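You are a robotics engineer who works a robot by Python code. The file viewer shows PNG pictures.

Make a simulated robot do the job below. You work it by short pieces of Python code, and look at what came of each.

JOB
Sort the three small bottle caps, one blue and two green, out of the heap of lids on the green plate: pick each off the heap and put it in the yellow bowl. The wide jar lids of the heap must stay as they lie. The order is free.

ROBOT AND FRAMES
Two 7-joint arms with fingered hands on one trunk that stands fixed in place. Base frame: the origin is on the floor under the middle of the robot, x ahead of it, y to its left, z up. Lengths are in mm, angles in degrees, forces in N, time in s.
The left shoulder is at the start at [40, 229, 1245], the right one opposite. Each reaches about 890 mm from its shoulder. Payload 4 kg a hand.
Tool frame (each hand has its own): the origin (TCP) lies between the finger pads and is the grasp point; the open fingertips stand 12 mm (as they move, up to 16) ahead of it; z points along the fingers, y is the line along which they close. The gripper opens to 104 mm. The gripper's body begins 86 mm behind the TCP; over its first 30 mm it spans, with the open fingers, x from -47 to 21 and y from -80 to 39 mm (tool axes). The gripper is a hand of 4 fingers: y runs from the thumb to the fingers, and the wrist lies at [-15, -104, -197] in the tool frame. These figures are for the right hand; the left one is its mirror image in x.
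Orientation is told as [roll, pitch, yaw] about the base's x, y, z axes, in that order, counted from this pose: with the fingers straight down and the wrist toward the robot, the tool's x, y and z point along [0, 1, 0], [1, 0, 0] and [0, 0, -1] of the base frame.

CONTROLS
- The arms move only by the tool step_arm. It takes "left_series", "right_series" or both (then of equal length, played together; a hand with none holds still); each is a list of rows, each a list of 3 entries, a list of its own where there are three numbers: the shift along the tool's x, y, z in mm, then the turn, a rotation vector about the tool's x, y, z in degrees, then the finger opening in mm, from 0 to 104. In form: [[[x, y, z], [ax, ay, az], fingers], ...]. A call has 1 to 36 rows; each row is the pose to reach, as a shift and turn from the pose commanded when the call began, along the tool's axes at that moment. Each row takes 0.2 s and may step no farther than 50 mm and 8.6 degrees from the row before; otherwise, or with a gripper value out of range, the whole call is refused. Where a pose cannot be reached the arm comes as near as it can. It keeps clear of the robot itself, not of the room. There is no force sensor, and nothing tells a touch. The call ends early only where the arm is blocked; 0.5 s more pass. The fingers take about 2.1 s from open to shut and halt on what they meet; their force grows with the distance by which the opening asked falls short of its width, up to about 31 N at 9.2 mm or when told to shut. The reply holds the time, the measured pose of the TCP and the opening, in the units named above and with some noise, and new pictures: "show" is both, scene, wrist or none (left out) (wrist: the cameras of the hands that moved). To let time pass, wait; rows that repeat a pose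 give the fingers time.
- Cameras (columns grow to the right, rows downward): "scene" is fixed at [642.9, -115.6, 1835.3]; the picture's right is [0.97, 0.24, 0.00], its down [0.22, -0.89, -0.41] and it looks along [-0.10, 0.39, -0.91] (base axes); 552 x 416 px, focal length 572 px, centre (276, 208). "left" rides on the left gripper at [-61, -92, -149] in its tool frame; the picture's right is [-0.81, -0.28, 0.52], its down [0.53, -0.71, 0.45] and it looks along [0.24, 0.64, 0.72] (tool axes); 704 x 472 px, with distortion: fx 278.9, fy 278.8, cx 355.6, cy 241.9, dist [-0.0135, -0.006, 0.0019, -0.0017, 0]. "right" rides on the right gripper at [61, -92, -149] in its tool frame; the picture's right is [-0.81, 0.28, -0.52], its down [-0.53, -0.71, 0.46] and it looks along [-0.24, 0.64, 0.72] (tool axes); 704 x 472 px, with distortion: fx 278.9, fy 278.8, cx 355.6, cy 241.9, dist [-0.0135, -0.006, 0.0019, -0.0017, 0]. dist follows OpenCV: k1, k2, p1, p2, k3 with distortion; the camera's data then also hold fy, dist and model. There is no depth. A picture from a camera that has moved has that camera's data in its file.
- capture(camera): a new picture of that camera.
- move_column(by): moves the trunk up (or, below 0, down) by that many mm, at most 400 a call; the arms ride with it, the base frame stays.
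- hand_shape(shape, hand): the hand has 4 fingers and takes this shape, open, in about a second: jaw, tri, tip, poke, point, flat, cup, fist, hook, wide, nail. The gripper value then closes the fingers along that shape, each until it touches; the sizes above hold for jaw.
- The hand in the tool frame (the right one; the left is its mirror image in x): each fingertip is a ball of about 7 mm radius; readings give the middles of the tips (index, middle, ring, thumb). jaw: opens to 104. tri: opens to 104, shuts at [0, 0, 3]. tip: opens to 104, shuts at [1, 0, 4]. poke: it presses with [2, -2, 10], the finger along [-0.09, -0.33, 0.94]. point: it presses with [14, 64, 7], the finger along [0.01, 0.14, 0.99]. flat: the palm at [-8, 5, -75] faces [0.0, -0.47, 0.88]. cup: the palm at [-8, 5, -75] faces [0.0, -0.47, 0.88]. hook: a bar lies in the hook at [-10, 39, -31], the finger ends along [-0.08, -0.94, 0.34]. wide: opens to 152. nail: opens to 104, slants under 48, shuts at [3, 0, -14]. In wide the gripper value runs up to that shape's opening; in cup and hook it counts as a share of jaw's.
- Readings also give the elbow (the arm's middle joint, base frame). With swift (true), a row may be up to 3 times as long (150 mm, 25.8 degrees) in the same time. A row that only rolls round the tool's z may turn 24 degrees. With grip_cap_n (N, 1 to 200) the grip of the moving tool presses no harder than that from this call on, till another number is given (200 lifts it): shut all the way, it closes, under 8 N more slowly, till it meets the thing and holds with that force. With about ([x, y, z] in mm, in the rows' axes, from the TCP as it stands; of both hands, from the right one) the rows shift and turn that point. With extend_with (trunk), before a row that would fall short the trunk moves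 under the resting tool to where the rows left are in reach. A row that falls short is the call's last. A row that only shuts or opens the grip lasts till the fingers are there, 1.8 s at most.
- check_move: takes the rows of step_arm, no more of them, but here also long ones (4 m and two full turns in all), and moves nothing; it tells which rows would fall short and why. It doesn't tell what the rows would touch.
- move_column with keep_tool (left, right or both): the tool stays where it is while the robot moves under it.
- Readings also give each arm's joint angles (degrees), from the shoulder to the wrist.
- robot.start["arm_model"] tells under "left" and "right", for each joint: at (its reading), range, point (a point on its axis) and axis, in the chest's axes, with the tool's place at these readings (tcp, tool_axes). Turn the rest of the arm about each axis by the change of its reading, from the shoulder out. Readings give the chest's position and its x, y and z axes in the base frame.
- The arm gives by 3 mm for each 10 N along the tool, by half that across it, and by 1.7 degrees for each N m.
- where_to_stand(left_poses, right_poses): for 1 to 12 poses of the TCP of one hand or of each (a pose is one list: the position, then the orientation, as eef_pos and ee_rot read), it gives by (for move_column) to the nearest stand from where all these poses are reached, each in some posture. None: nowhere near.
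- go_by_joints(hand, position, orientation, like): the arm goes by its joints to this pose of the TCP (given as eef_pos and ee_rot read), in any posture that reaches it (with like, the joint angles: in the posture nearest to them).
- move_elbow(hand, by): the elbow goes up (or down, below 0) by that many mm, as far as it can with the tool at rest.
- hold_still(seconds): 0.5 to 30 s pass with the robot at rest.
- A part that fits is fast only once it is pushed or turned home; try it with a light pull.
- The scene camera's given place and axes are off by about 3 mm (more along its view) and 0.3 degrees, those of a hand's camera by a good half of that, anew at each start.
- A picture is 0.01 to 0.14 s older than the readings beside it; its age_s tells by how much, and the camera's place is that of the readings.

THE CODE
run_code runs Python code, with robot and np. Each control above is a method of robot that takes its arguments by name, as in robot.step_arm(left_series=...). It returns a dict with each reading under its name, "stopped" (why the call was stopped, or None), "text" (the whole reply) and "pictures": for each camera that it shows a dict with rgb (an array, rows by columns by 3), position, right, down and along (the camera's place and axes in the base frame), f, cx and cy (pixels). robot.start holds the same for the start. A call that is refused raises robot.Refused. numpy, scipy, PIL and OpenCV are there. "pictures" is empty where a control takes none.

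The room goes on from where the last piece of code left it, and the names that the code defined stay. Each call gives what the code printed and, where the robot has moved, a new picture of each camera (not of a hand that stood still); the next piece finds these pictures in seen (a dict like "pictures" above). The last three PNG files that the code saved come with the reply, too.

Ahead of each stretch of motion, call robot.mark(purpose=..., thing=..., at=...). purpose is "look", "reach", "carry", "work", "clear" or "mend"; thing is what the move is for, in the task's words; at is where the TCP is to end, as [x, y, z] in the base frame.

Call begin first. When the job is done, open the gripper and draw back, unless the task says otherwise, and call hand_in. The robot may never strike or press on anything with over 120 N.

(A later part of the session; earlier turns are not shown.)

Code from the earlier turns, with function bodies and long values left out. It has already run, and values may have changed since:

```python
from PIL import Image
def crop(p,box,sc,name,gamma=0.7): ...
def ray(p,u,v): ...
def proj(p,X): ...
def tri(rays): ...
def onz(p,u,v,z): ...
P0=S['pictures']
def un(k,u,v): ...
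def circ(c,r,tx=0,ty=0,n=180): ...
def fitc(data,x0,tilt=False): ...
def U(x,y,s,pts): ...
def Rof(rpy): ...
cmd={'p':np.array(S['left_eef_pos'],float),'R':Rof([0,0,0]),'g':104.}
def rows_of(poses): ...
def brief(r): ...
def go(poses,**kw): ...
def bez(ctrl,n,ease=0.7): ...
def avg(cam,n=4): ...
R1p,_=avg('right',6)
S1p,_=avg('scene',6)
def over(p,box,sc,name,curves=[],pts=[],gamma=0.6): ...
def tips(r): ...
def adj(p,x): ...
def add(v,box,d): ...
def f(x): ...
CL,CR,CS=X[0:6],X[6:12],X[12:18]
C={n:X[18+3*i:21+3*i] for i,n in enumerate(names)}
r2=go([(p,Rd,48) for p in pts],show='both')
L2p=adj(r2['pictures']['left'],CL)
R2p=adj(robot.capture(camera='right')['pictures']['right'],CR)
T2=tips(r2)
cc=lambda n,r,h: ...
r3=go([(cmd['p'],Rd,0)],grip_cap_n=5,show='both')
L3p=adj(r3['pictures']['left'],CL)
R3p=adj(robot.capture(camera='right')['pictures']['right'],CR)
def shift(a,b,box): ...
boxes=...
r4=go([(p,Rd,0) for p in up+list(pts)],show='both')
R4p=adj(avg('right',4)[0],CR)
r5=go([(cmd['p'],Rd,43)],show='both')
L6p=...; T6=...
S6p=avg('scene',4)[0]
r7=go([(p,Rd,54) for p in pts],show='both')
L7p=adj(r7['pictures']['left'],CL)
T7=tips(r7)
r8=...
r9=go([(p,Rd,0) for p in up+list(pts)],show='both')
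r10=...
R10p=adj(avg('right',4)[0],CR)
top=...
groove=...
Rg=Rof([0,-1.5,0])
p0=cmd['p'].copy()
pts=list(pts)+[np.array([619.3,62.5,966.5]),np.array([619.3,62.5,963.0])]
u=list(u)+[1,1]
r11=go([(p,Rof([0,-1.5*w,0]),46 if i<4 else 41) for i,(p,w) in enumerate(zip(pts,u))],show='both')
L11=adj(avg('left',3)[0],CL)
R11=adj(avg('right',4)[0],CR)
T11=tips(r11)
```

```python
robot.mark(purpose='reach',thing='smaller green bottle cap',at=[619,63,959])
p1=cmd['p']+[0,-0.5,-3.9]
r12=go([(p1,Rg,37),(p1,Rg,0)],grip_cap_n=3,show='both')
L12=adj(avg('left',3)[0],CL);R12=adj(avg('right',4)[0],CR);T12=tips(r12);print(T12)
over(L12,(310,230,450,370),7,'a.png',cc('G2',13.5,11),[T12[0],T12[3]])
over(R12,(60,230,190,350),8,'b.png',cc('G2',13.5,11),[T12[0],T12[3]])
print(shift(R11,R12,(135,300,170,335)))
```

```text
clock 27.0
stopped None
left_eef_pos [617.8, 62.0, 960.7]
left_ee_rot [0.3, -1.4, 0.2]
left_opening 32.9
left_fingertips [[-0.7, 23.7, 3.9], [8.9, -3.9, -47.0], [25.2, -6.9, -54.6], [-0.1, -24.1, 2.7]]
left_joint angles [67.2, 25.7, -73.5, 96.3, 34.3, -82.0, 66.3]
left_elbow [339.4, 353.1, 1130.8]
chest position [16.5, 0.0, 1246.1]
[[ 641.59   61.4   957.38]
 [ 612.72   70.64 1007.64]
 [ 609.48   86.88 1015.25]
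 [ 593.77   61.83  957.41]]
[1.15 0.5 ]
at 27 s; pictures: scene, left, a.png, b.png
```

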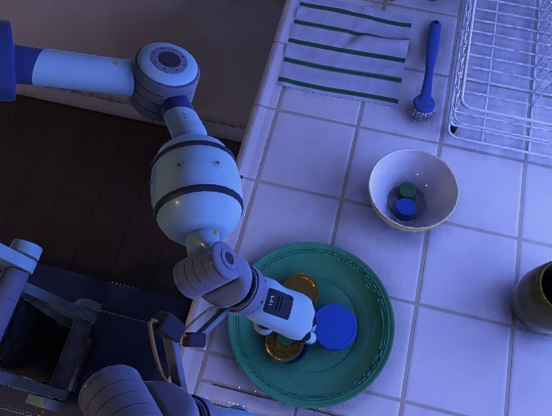

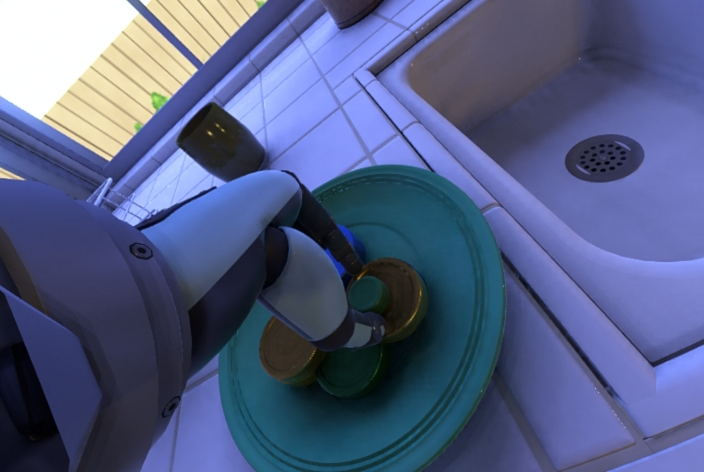

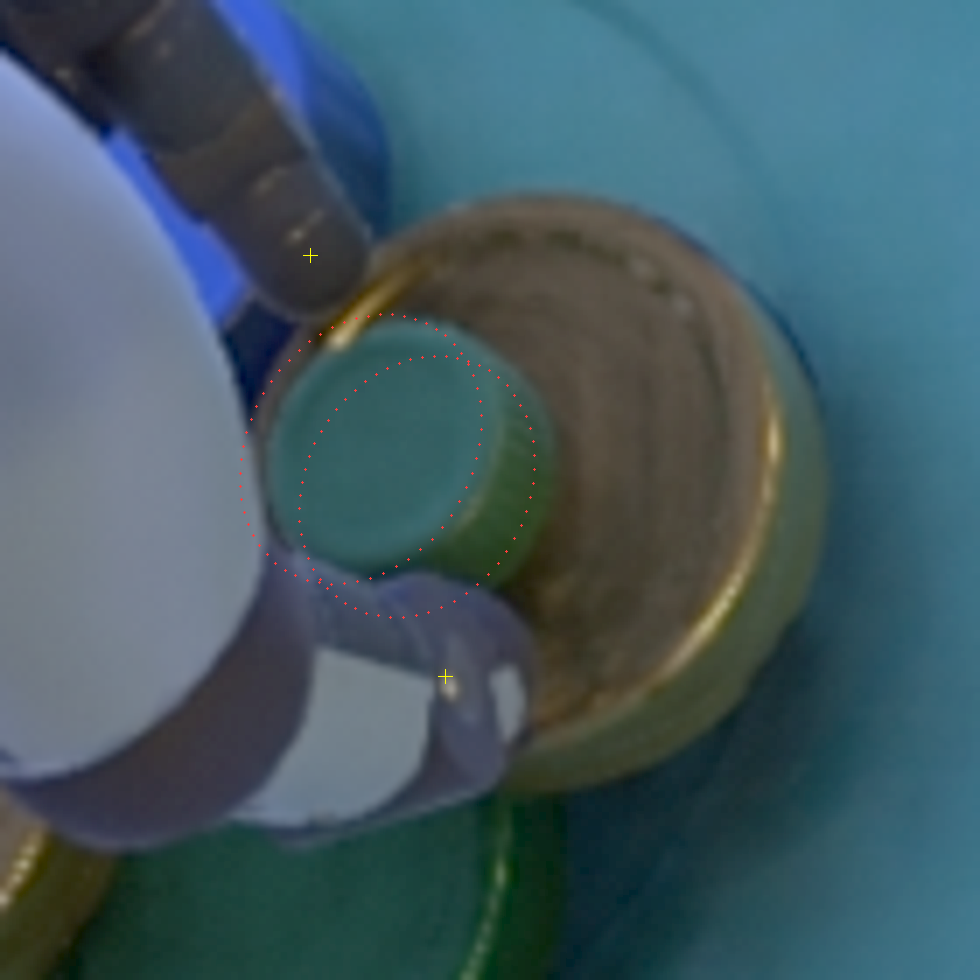

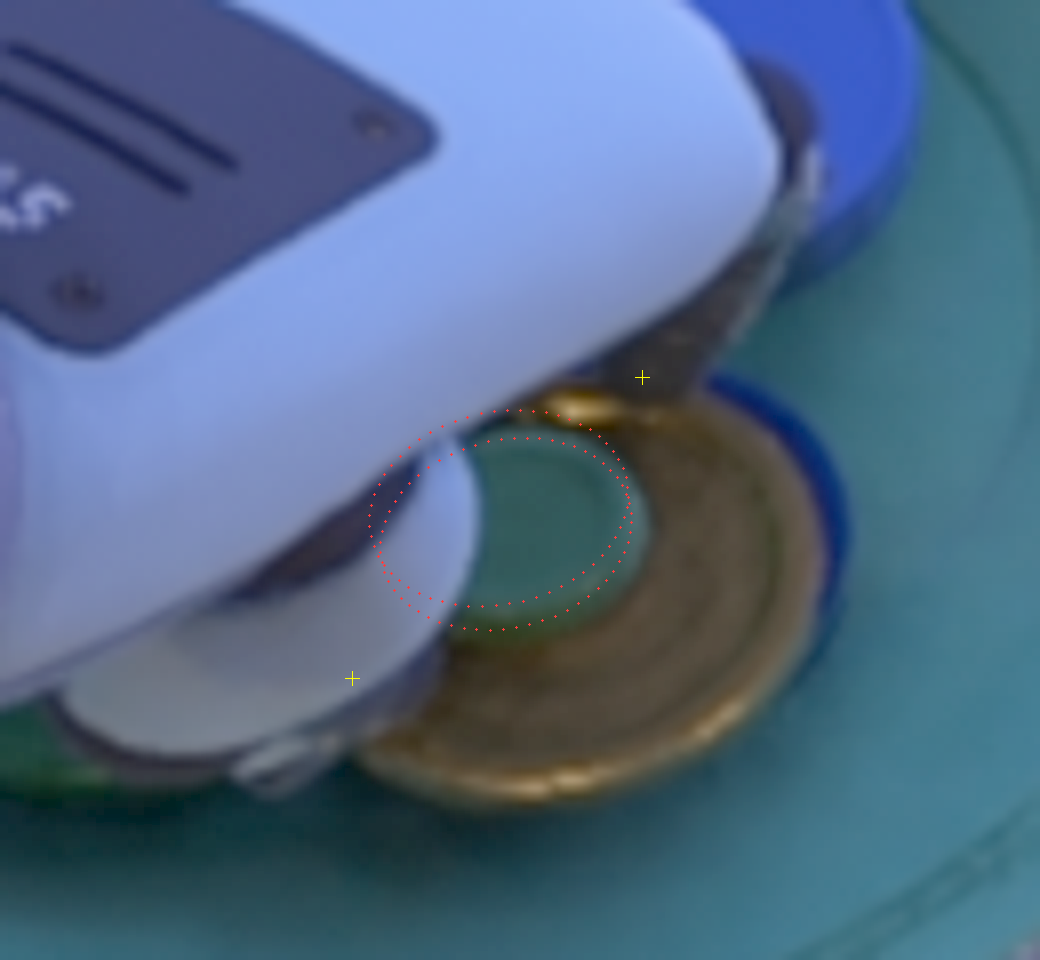

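```python
L13=adj(avg('left',4)[0],CL);S13=adj(avg('scene',6)[0],CS)
def pair(ps,box,sc,name,g=0.55):
    ims=[np.asarray(Image.fromarray(p['rgb']).crop(box).resize(((box[2]-box[0])*sc,(box[3]-box[1])*sc),Image.BICUBIC)) for p in ps]
    Image.fromarray(((np.hstack(ims)/255.)**g*255).astype(np.uint8)).save(name)
pair([L11,L13],(250,215,440,410),4,'a.png')
pair([r11['pictures']['scene'],S13],(245,265,345,375),8,'b.png')
pair([R10p,R11,R12],(10,230,190,350),3,'c.png')
print(L11['position'],L12['position'],L13['position'])
print(r12['text'])
```

```text
[ 520.76    1.42 1111.91] [ 520.16    0.92 1107.71] [ 520.16    0.92 1107.71]
clock: 27.0
left_eef_pos: [617.8, 62.0, 960.7]
left_ee_rot: [0.3, -1.4, 0.2]
left_opening: 32.9
left_shape: tip
left_fingertips: [[-0.7, 23.7, 3.9], [8.9, -3.9, -47.0], [25.2, -6.9, -54.6], [-0.1, -24.1, 2.7]]
left_joint angles: [67.2, 25.7, -73.5, 96.3, 34.3, -82.0, 66.3]
left_elbow: [339.4, 353.1, 1130.8]
right_eef_pos: [629.3, -97.1, 1173.6]
right_ee_rot: [-0.1, 0.0, -0.2]
right_opening: 103.7
right_shape: jaw
right_fingertips: [[6.2, 58.0, 2.8], [-11.3, 60.0, 4.4], [-28.6, 59.6, -0.1], [1.0, -59.3, 2.0]]
right_joint angles: [91.2, 28.4, -69.6, 93.3, -121.6, 92.7, -121.6]
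right_elbow: [357.0, -367.4, 1264.9]
left joints allow a turn about the tool's z of: [130.0, -110.0]
trunk travel left (down, up): [-450.0, 57.0]
chest position: [16.5, 0.0, 1246.1]
chest axes: [[0.9999, 0.0, -0.0133], [0.0, 1.0, 0.0], [0.0133, 0.0, 0.9999]]
at 27 s; pictures: a.png, b.png, c.png
```

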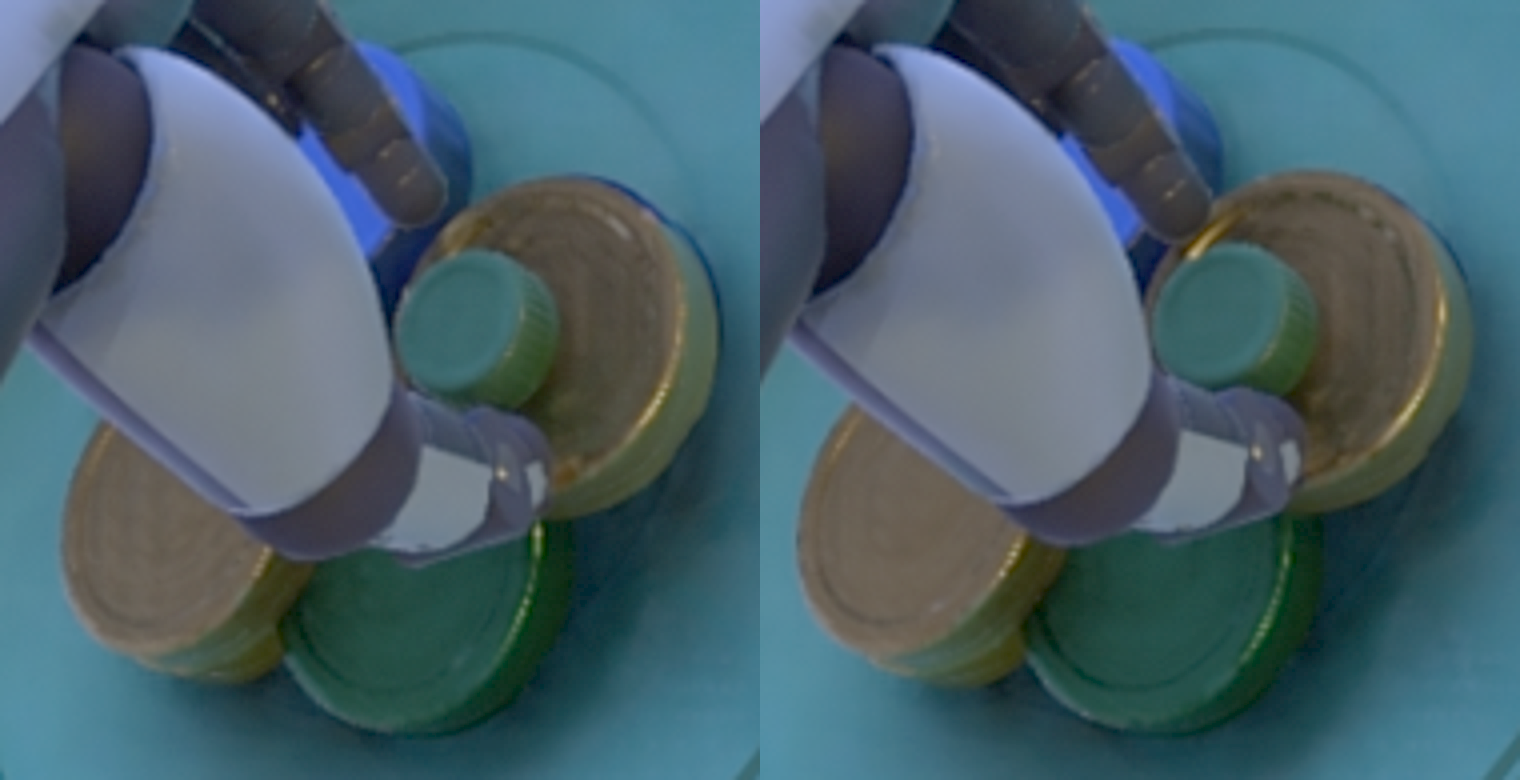

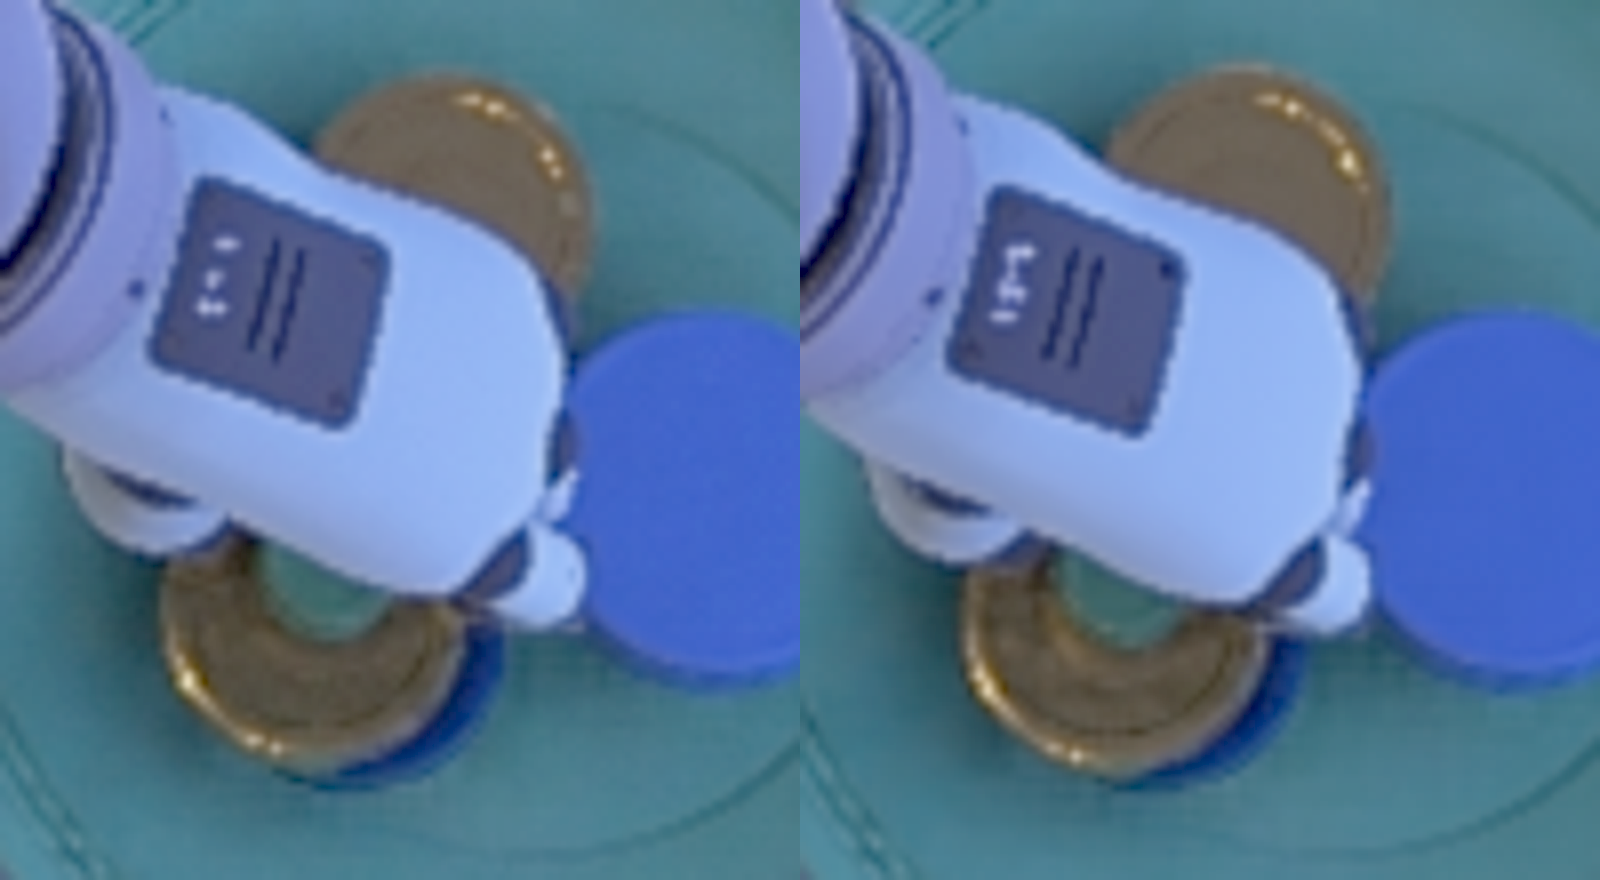

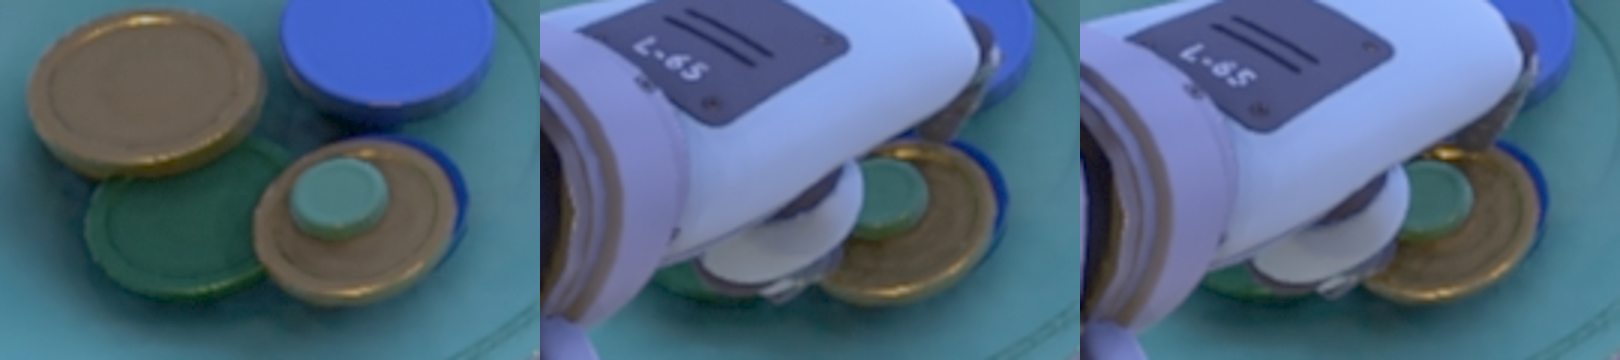

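```python
seq={'start':P0['scene'],'r1':S1p,'r2':r2['pictures']['scene'],'r3':r3['pictures']['scene'],'r4':r4['pictures']['scene'],'r5':r5['pictures']['scene'],'r6':S6p,'r7':r7['pictures']['scene'],'r8':r8['pictures']['scene'],'r9':r9['pictures']['scene'],'r10':r10['pictures']['scene'],'r11':r11['pictures']['scene'],'r12':r12['pictures']['scene'],'now':S13}
ref=seq['r10']
for k,p in seq.items():
    print(k,'L1',shift(ref,p,(297,272,322,286)),'L2',shift(ref,p,(262,346,300,366)),'cap',shift(ref,p,(278,338,296,348)),'LG',shift(ref,p,(258,298,276,326)))
c=robot.capture(camera='left');print({k:v for k,v in c.items() if k!='pictures'},c['pictures']['left']['age_s'])
ks=['start','r4','r5','r9','r10','r11','r12','now']
ims=[np.asarray(Image.fromarray(seq[k]['rgb']).crop((255,268,325,370)).resize((420,612),Image.BICUBIC)) for k in ks]
Image.fromarray(((np.vstack([np.hstack(ims[:4]),np.hstack(ims[4:])])/255.)**0.55*255).astype(np.uint8)).save('a.png')
```

```text
start L1 [-0.52 -0.68] L2 [0.2  0.29] cap [0.34 0.82] LG [0.11 0.35]
r1 L1 [0.46 0.19] L2 [0.18 0.29] cap [0.36 0.83] LG [0.31 0.6 ]
r2 L1 [-5.    0.28] L2 [0.17 0.29] cap [0.39 0.85] LG [0.33 0.63]
r3 L1 [-5.    0.35] L2 [0.02 0.11] cap [0.2  0.37] LG [0.3 0.4]
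r4 L1 [ 0.   -0.08] L2 [ 0.   -0.09] cap [ 0.14 -0.1 ] LG [ 0.02 -0.1 ]
r5 L1 [ 0.   -0.08] L2 [ 0.   -0.09] cap [ 0.15 -0.11] LG [ 0.04 -0.09]
r6 L1 [ 0.08 -0.89] L2 [-0.09 -0.09] cap [0.03 0.22] LG [-4.97  2.35]
r7 L1 [ 0.43 -4.95] L2 [0.01 0.01] cap [-0.1   0.26] LG [-4.85  2.25]
r8 L1 [ 0.45 -5.  ] L2 [0.01 0.07] cap [-0.25  0.28] LG [-4.9   2.24]
r9 L1 [-0.01  0.  ] L2 [0.01 0.  ] cap [-0.01 -0.01] LG [-0.01 -0.01]
r10 L1 [-0. -0.] L2 [ 0. -0.] cap [ 0. -0.] LG [0. 0.]
r11 L1 [-0.    0.01] L2 [0.01 0.11] cap [-0.49  1.03] LG [-4.86  0.37]
r12 L1 [-0.29 -0.38] L2 [-0.23  0.75] cap [-1.19  1.69] LG [-4.88  0.63]
now L1 [-0.3  -0.38] L2 [-0.23  0.75] cap [-0.96  1.72] LG [-4.89  0.63]
{'stopped': None, 'text': 'taken', 'taken': ''} 0.026
at 27 s; pictures: a.png
```

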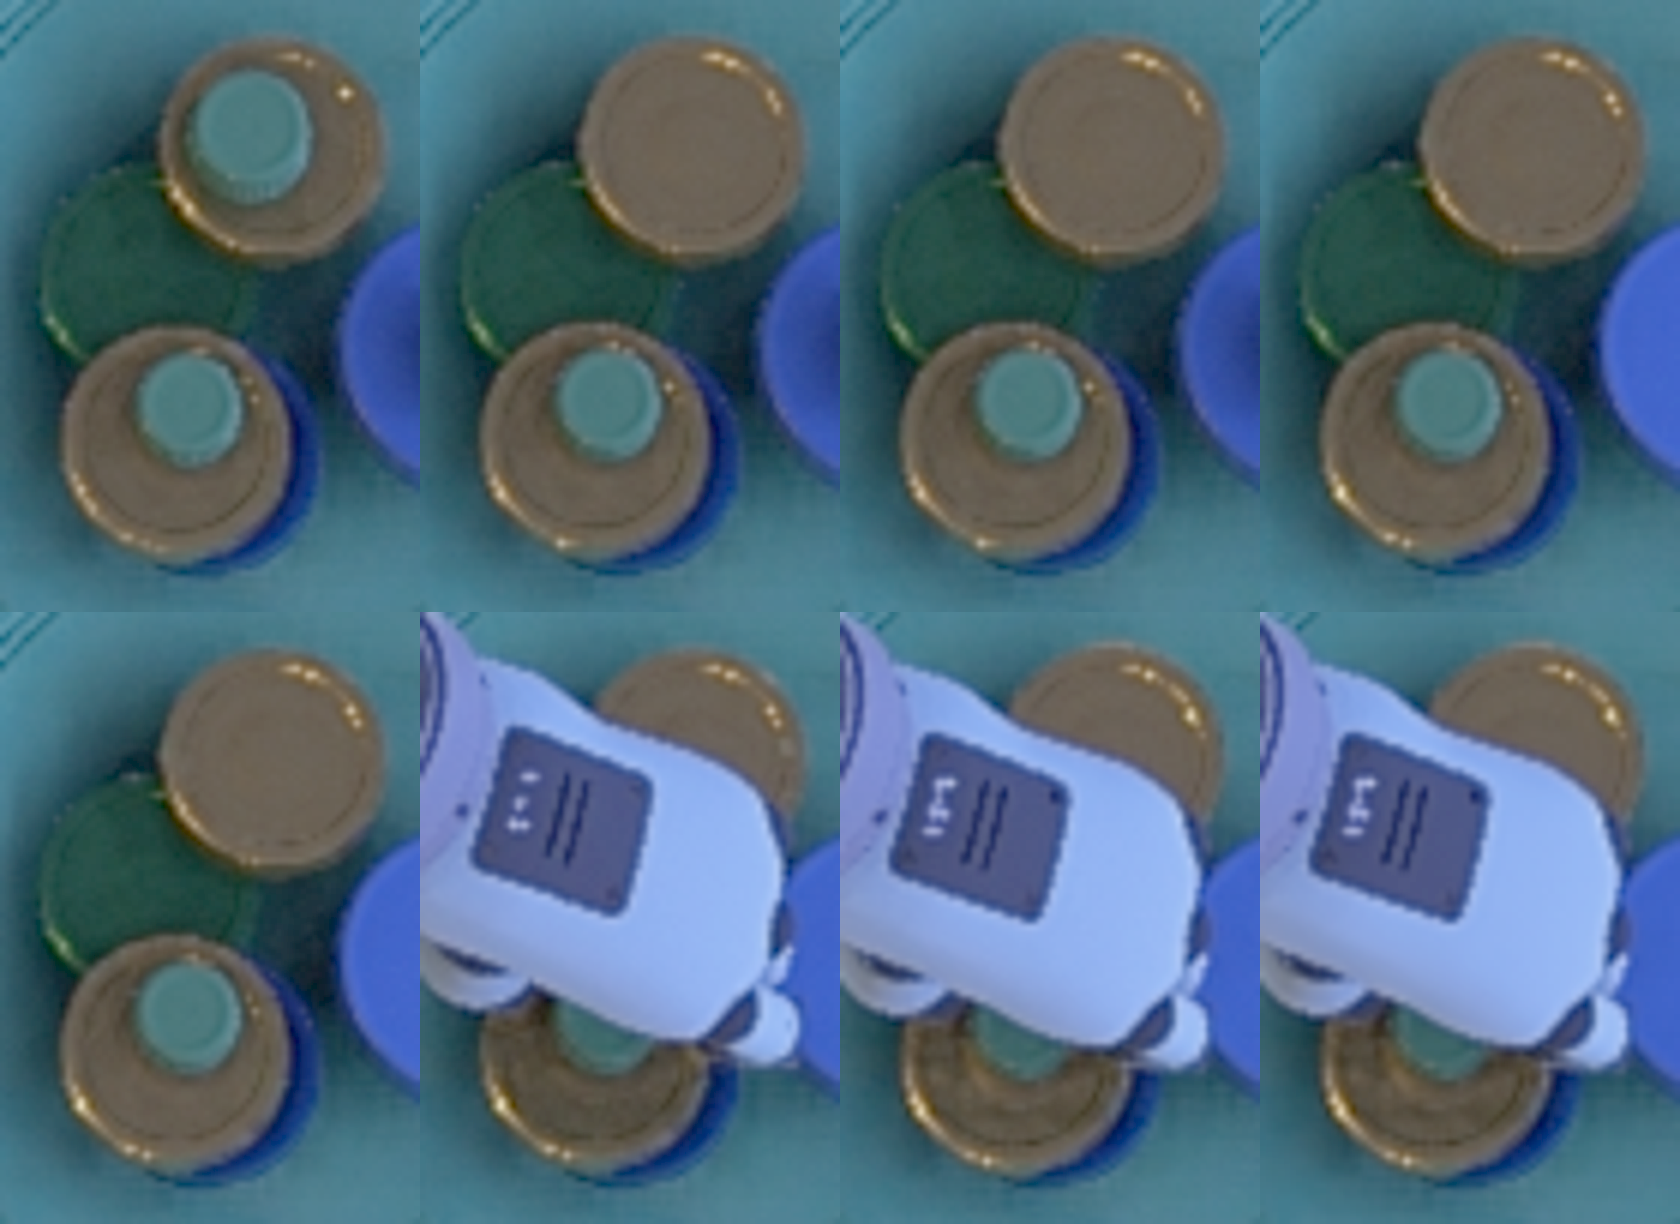

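```python
def tool(r,Xw): return Rof(r['left_ee_rot']).T@(Xw-np.array(r['left_eef_pos']))
for nm,l,r_ in [('knuckle',(325,850),(35,735)),('nail',(521,735),(145,703)),('screw',(466,712),(84,688)),('white front low',(410,805),(50,695))]:
    Xw,e=tri([ray(L2p,300+l[0]/6,220+l[1]/6),ray(R2p,r_[0]/7,190+r_[1]/7)])
    print(nm,tool(r2,Xw),e)
for nm,l,r_ in [('knuckle',(295,752),(95,672)),('nail',(483,628),(222,638)),('screw',(436,618),(155,630))]:
    Xw,e=tri([ray(L3p,300+l[0]/6,220+l[1]/6),ray(R3p,r_[0]/7,190+r_[1]/7)])
    print(nm,tool(r3,Xw),e)
print(r2['left_fingertips'][3],r3['left_fingertips'][3])
pair([L11,L13],(335,245,440,350),7,'a.png',0.5)
pair([R11,R12],(95,262,175,340),9,'b.png',0.5)
```

```text
knuckle [ -4.6  -48.68 -25.82] [8.4, 8.4]
nail [ -2.21 -34.87   9.92] [0.7, 0.7]
screw [ -6.29 -39.26 -12.73] [0.7, 0.7]
white front low [  4.82 -39.78   0.68] [3.2, 3.2]
knuckle [ -2.2  -39.39 -22.55] [8.0, 8.0]
nail [ -3.33 -24.42   7.01] [0.7, 0.7]
screw [ -6.29 -30.12 -12.54] [0.6, 0.6]
[0.4, -31.4, 2.5] [-0.8, -20.8, 3.3]
at 27 s; pictures: a.png, b.png
```

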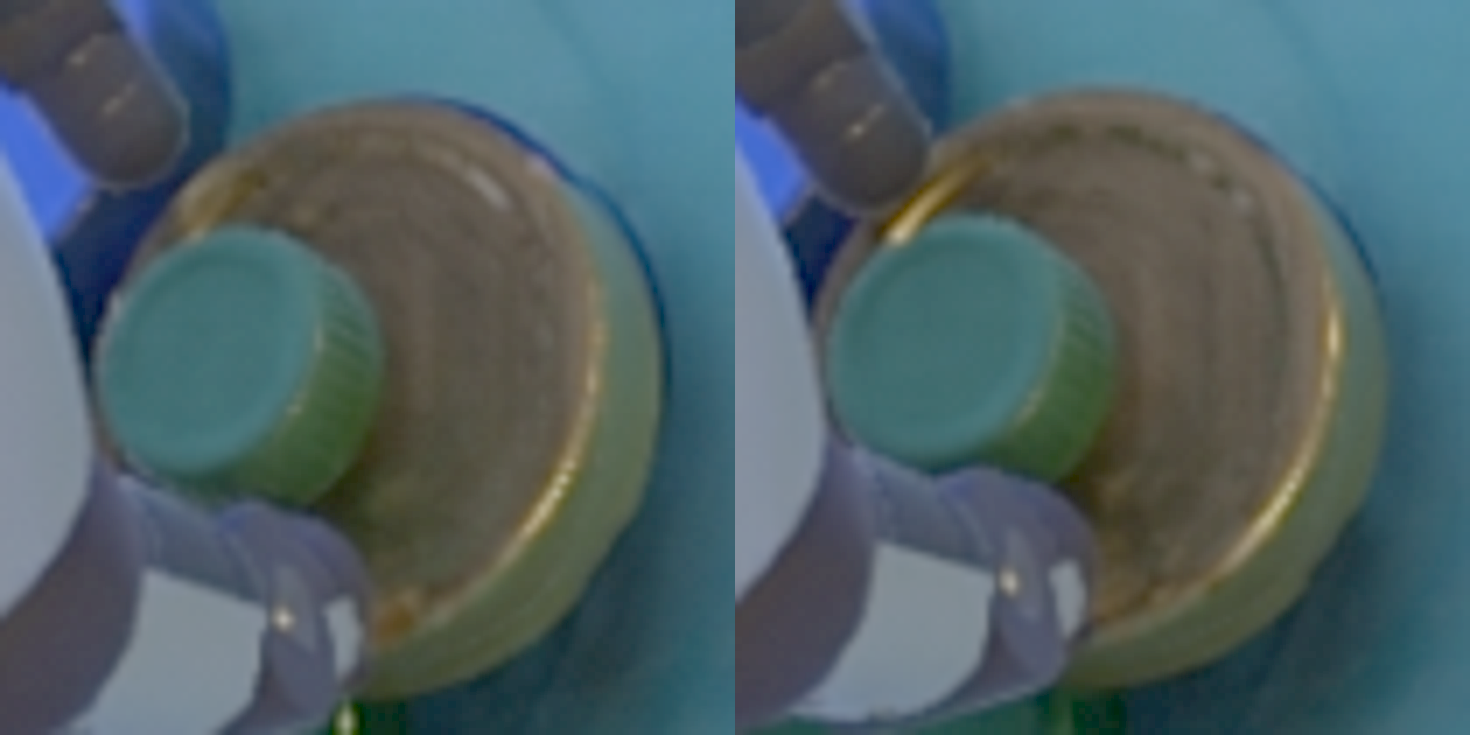

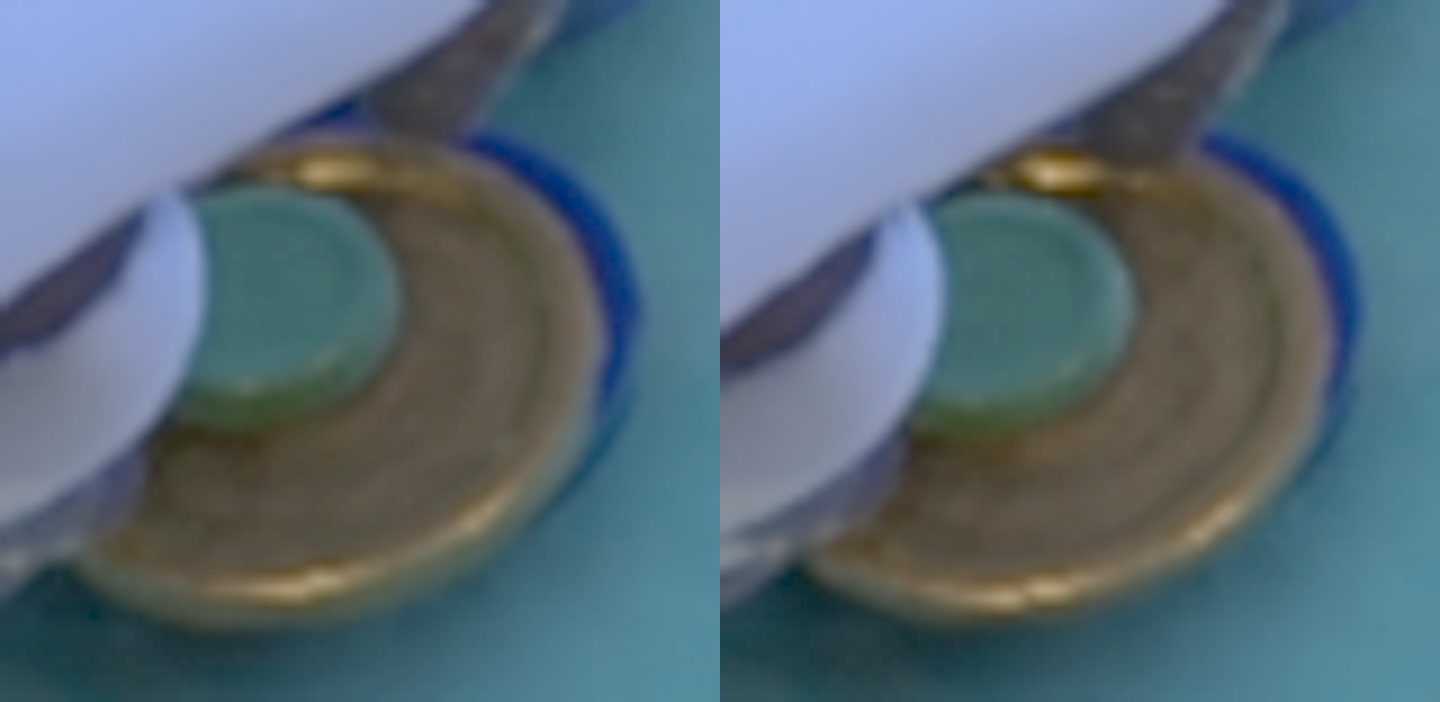

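```python
robot.mark(purpose='mend',thing='smaller green bottle cap: thumb off the lid, finish the pinch',at=[619,63,961])
Rg=Rof([0,2.0,0])
p1=cmd['p']+[0,0.3,1.5]
r14=go([(p1,Rg,0)]*5,grip_cap_n=3,show='both')
L14=adj(avg('left',3)[0],CL);R14=adj(avg('right',4)[0],CR);T14=tips(r14);print(T14)
pair([L13,L14],(335,245,440,350),7,'a.png',0.5)
pair([R11,R14],(95,262,175,340),9,'b.png',0.5)
print('L2 vs before',shift(R11,R14,(135,300,170,335)),'L1',shift(ref,r14['pictures']['scene'],(297,272,322,286)))
```

```text
clock 28.5
stopped None
left_eef_pos [618.4, 63.8, 959.5]
left_ee_rot [0.4, 1.9, 0.2]
left_opening 27.7
left_fingertips [[0.0, 25.3, 4.3], [8.7, -3.4, -51.6], [24.8, -6.5, -58.5], [0.2, -13.2, 2.0]]
left_joint angles [67.8, 25.0, -72.7, 94.0, 38.0, -82.8, 64.2]
left_elbow [342.4, 347.7, 1130.8]
chest position [17.0, 0.1, 1246.0]
[[ 643.54   63.92  954.36]
 [ 616.69   72.13 1011.24]
 [ 613.76   88.17 1018.35]
 [ 605.14   63.97  957.94]]
L2 vs before [-0.07  0.68] L1 [ 0.08 -0.55]
at 28 s; pictures: scene, left, a.png, b.png
```

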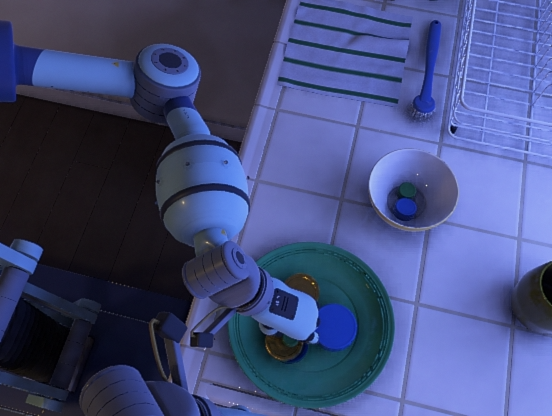

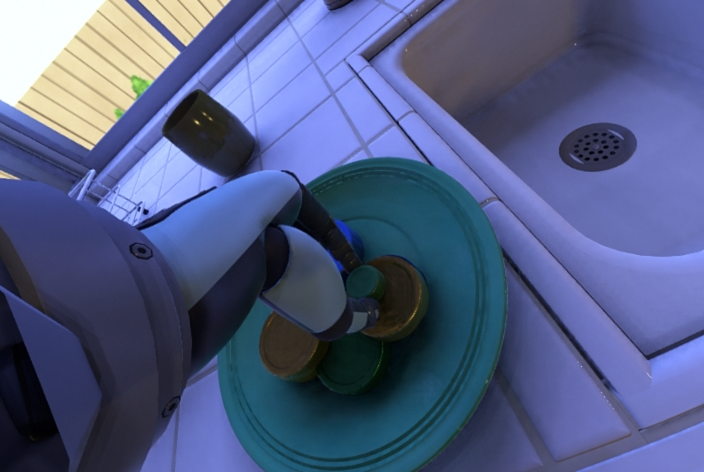

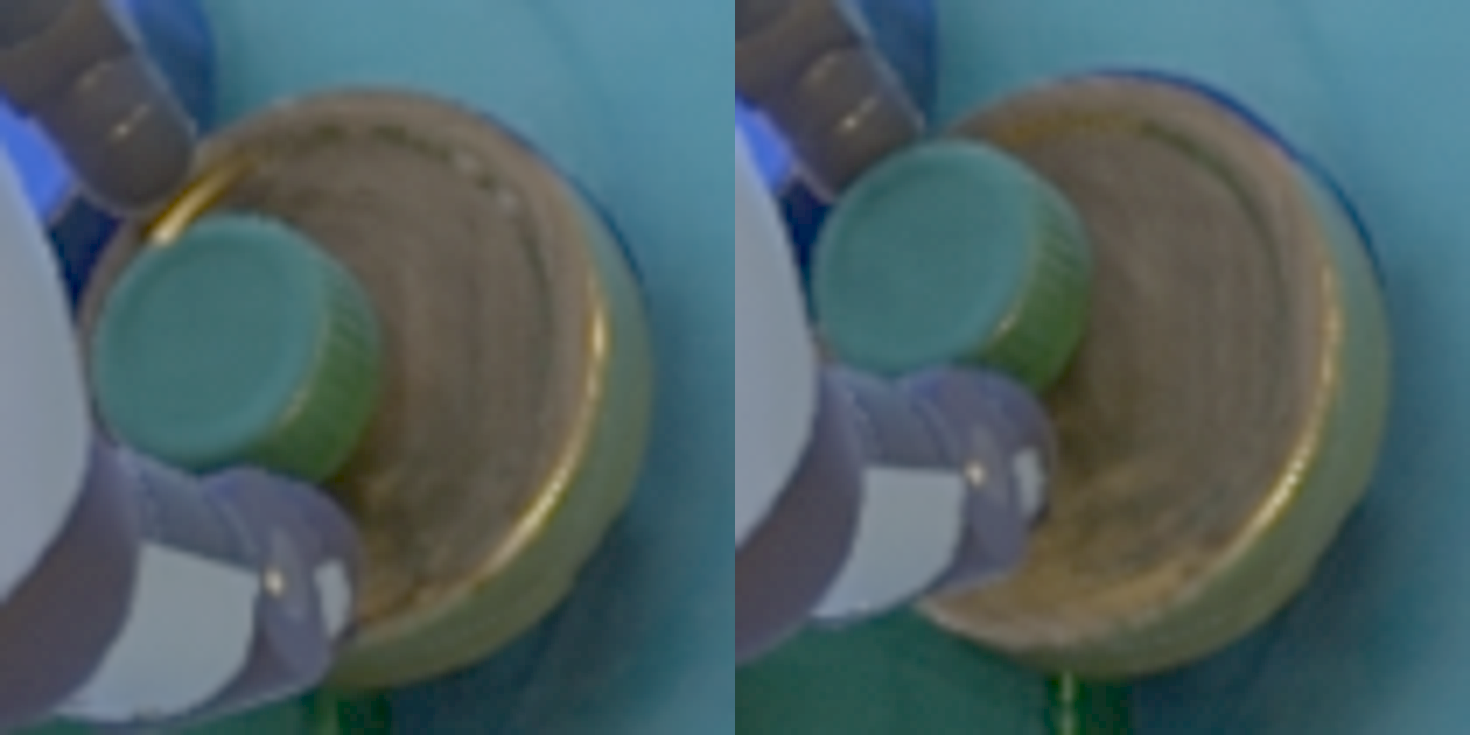

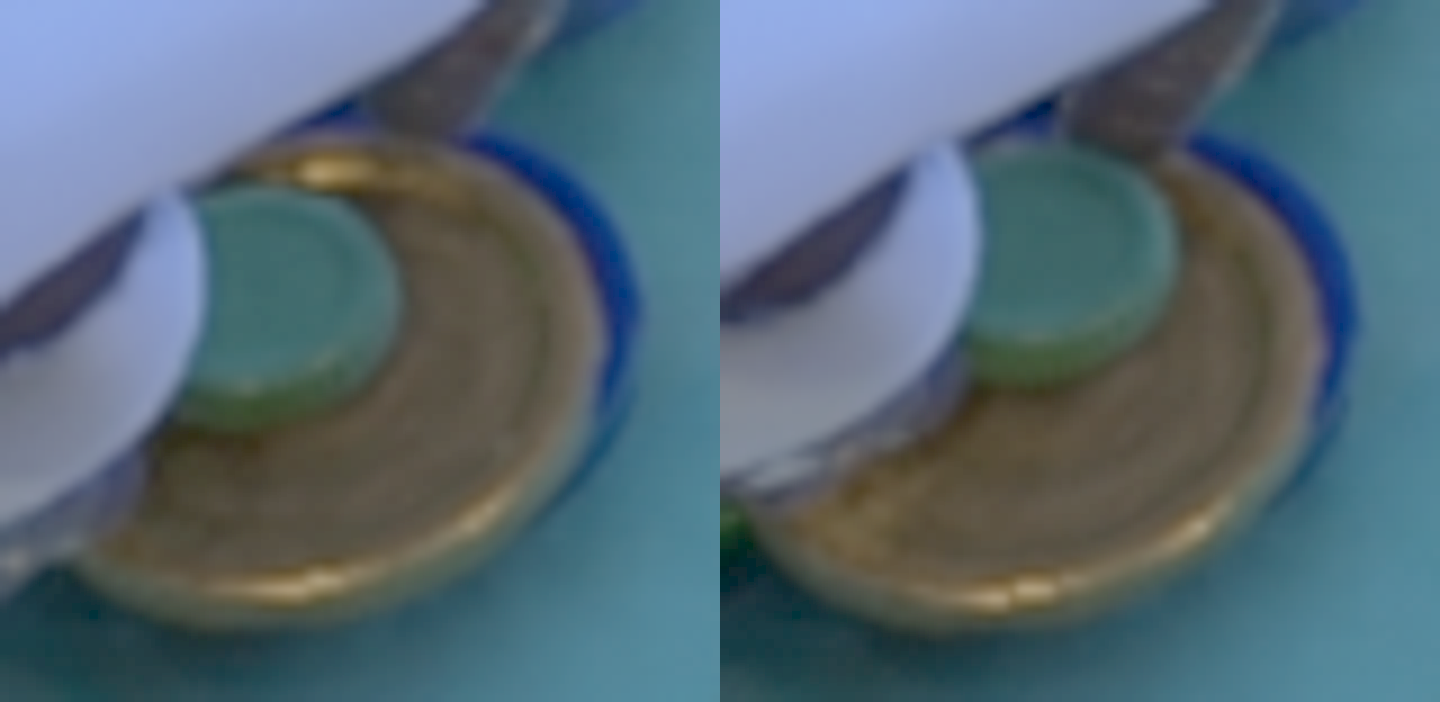

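```python
S14=adj(avg('scene',6)[0],CS)
bc=np.array([768,344.])
over(S14,(365,145,465,240),9,'a.png',[circ([*bc,981],73,n=360),circ([*bc,924],34),circ([766,356,941],15.5),circ([764.5,325,941],18)])
S2a=adj(r2['pictures']['scene'],CS)
for nm,s_,r_ in [('PIP',(697,515),(697,150)),('DIP',(668,545),(672,235))]:
    Xw,e=tri([ray(S2a,230+s_[0]/7,220+s_[1]/7),ray(R2p,r_[0]/7,190+r_[1]/7)]);print(nm,tool(r2,Xw),e)
    o,d=ray(R2p,r_[0]/7,190+r_[1]/7)
    for yy in (134.8,130,140): print('   ',tool(r2,o+d*(yy-o[1])/d[1]))
over(R4p,(0,0,90,130),7,'b.png')
```

```text
PIP [ -6.07  53.02 -27.22] [2.6, 2.6]
    [ 0.03 61.24 -9.38]
    [ -4.73  57.22 -19.22]
    [ 5.2  65.59  1.27]
DIP [-6.81 47.83 -8.42] [0.4, 0.4]
    [-0.02 53.74  7.14]
    [-4.79 49.94 -3.16]
    [ 5.14 57.87 18.29]
at 28 s; pictures: a.png, b.png
```

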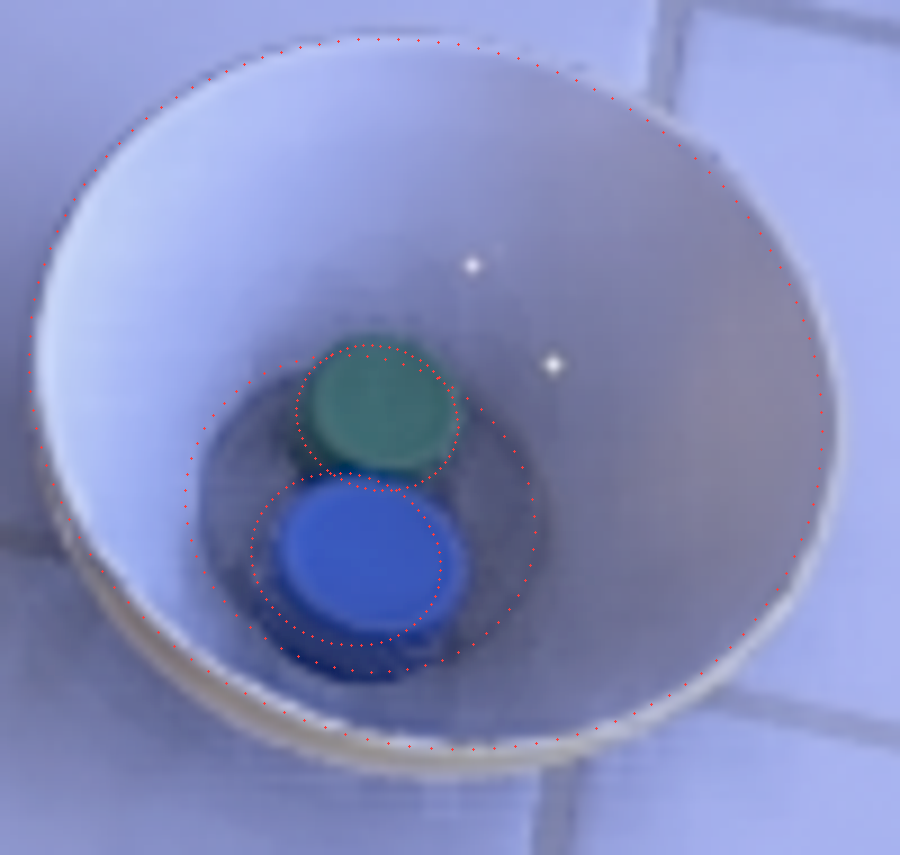

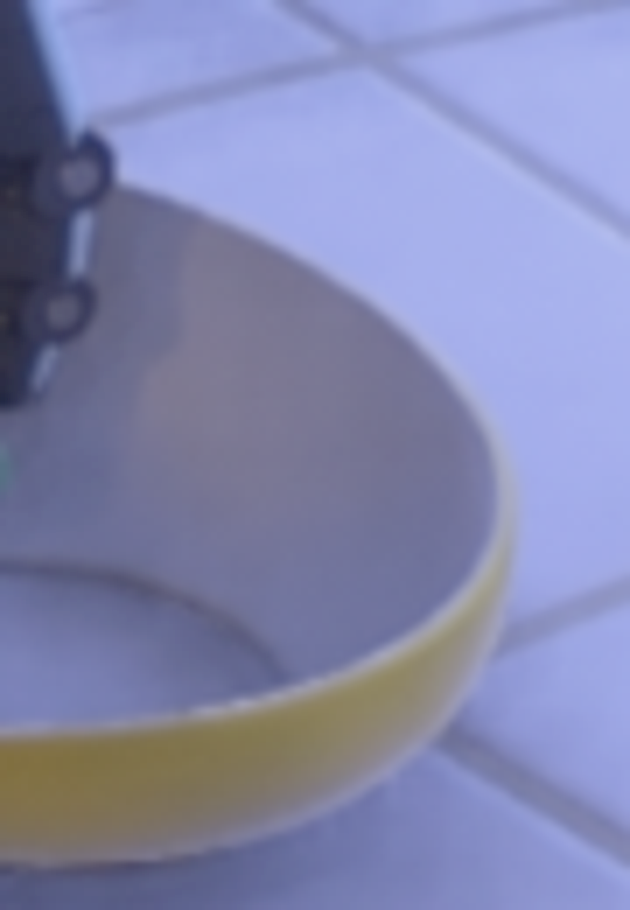

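```python
robot.mark(purpose='carry',thing='smaller green bottle cap to the yellow bowl',at=[789,343,960])
p0=cmd['p'].copy()
up=[p0+[0,0,3],p0+[0,0,9],p0+[0,0,20]]
pts,u=bez([up[-1],p0+[0,0,85],[786,342,1085],[787,342,985]],12,ease=0.6)
print(np.round(pts))
r15=go([(p,Rg,0) for p in up]+[(p,Rof([0,2*(1-w),0]),0) for p,w in zip(pts,u)],show='both')
L15=adj(r15['pictures']['left'],CL);R15=adj(avg('right',4)[0],CR);T15=tips(r15);print(T15)
over(L15,(260,170,540,450),4,'a.png',[circ([769,344,981],73,n=360),circ([769,344,924],34,n=360)])
pair([R1p,R15],(10,200,190,345),4,'b.png')
over(R15,(0,0,100,130),7,'c.png')
print({k:shift(R1p,R15,v) for k,v in boxes.items()})
```

```text
[[ 622.   67.  996.]
 [ 632.   83. 1010.]
 [ 646.  107. 1023.]
 [ 663.  136. 1033.]
 [ 683.  169. 1041.]
 [ 704.  205. 1045.]
 [ 726.  241. 1046.]
 [ 746.  274. 1042.]
 [ 764.  304. 1033.]
 [ 778.  327. 1019.]
 [ 785.  339. 1001.]
 [ 787.  342.  985.]]
clock 32.4
stopped None
left_eef_pos [785.9, 343.6, 985.1]
left_ee_rot [0.2, 0.5, -0.2]
left_opening 28.2
left_fingertips [[0.0, 25.3, 4.3], [8.6, -4.2, -52.5], [25.4, -6.1, -60.7], [0.2, -13.2, 2.0]]
left_joint angles [75.9, 28.7, -60.9, 40.3, 59.7, -57.2, 8.6]
left_elbow [351.3, 371.0, 1178.5]
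chest position [17.1, 0.6, 1243.5]
[[ 811.16  343.53  980.58]
 [ 782.19  352.03 1037.66]
 [ 780.42  368.81 1045.94]
 [ 772.68  343.85  983.22]]
{'G2': array([-3.82,  0.56]), 'L2': array([-2.42,  0.36]), 'LG': array([-2.54, -0.26]), 'B': array([-0.32,  0.48]), 'plate': array([-0.05,  0.12])}
at 32 s; pictures: scene, left, a.png, b.png, c.png
```

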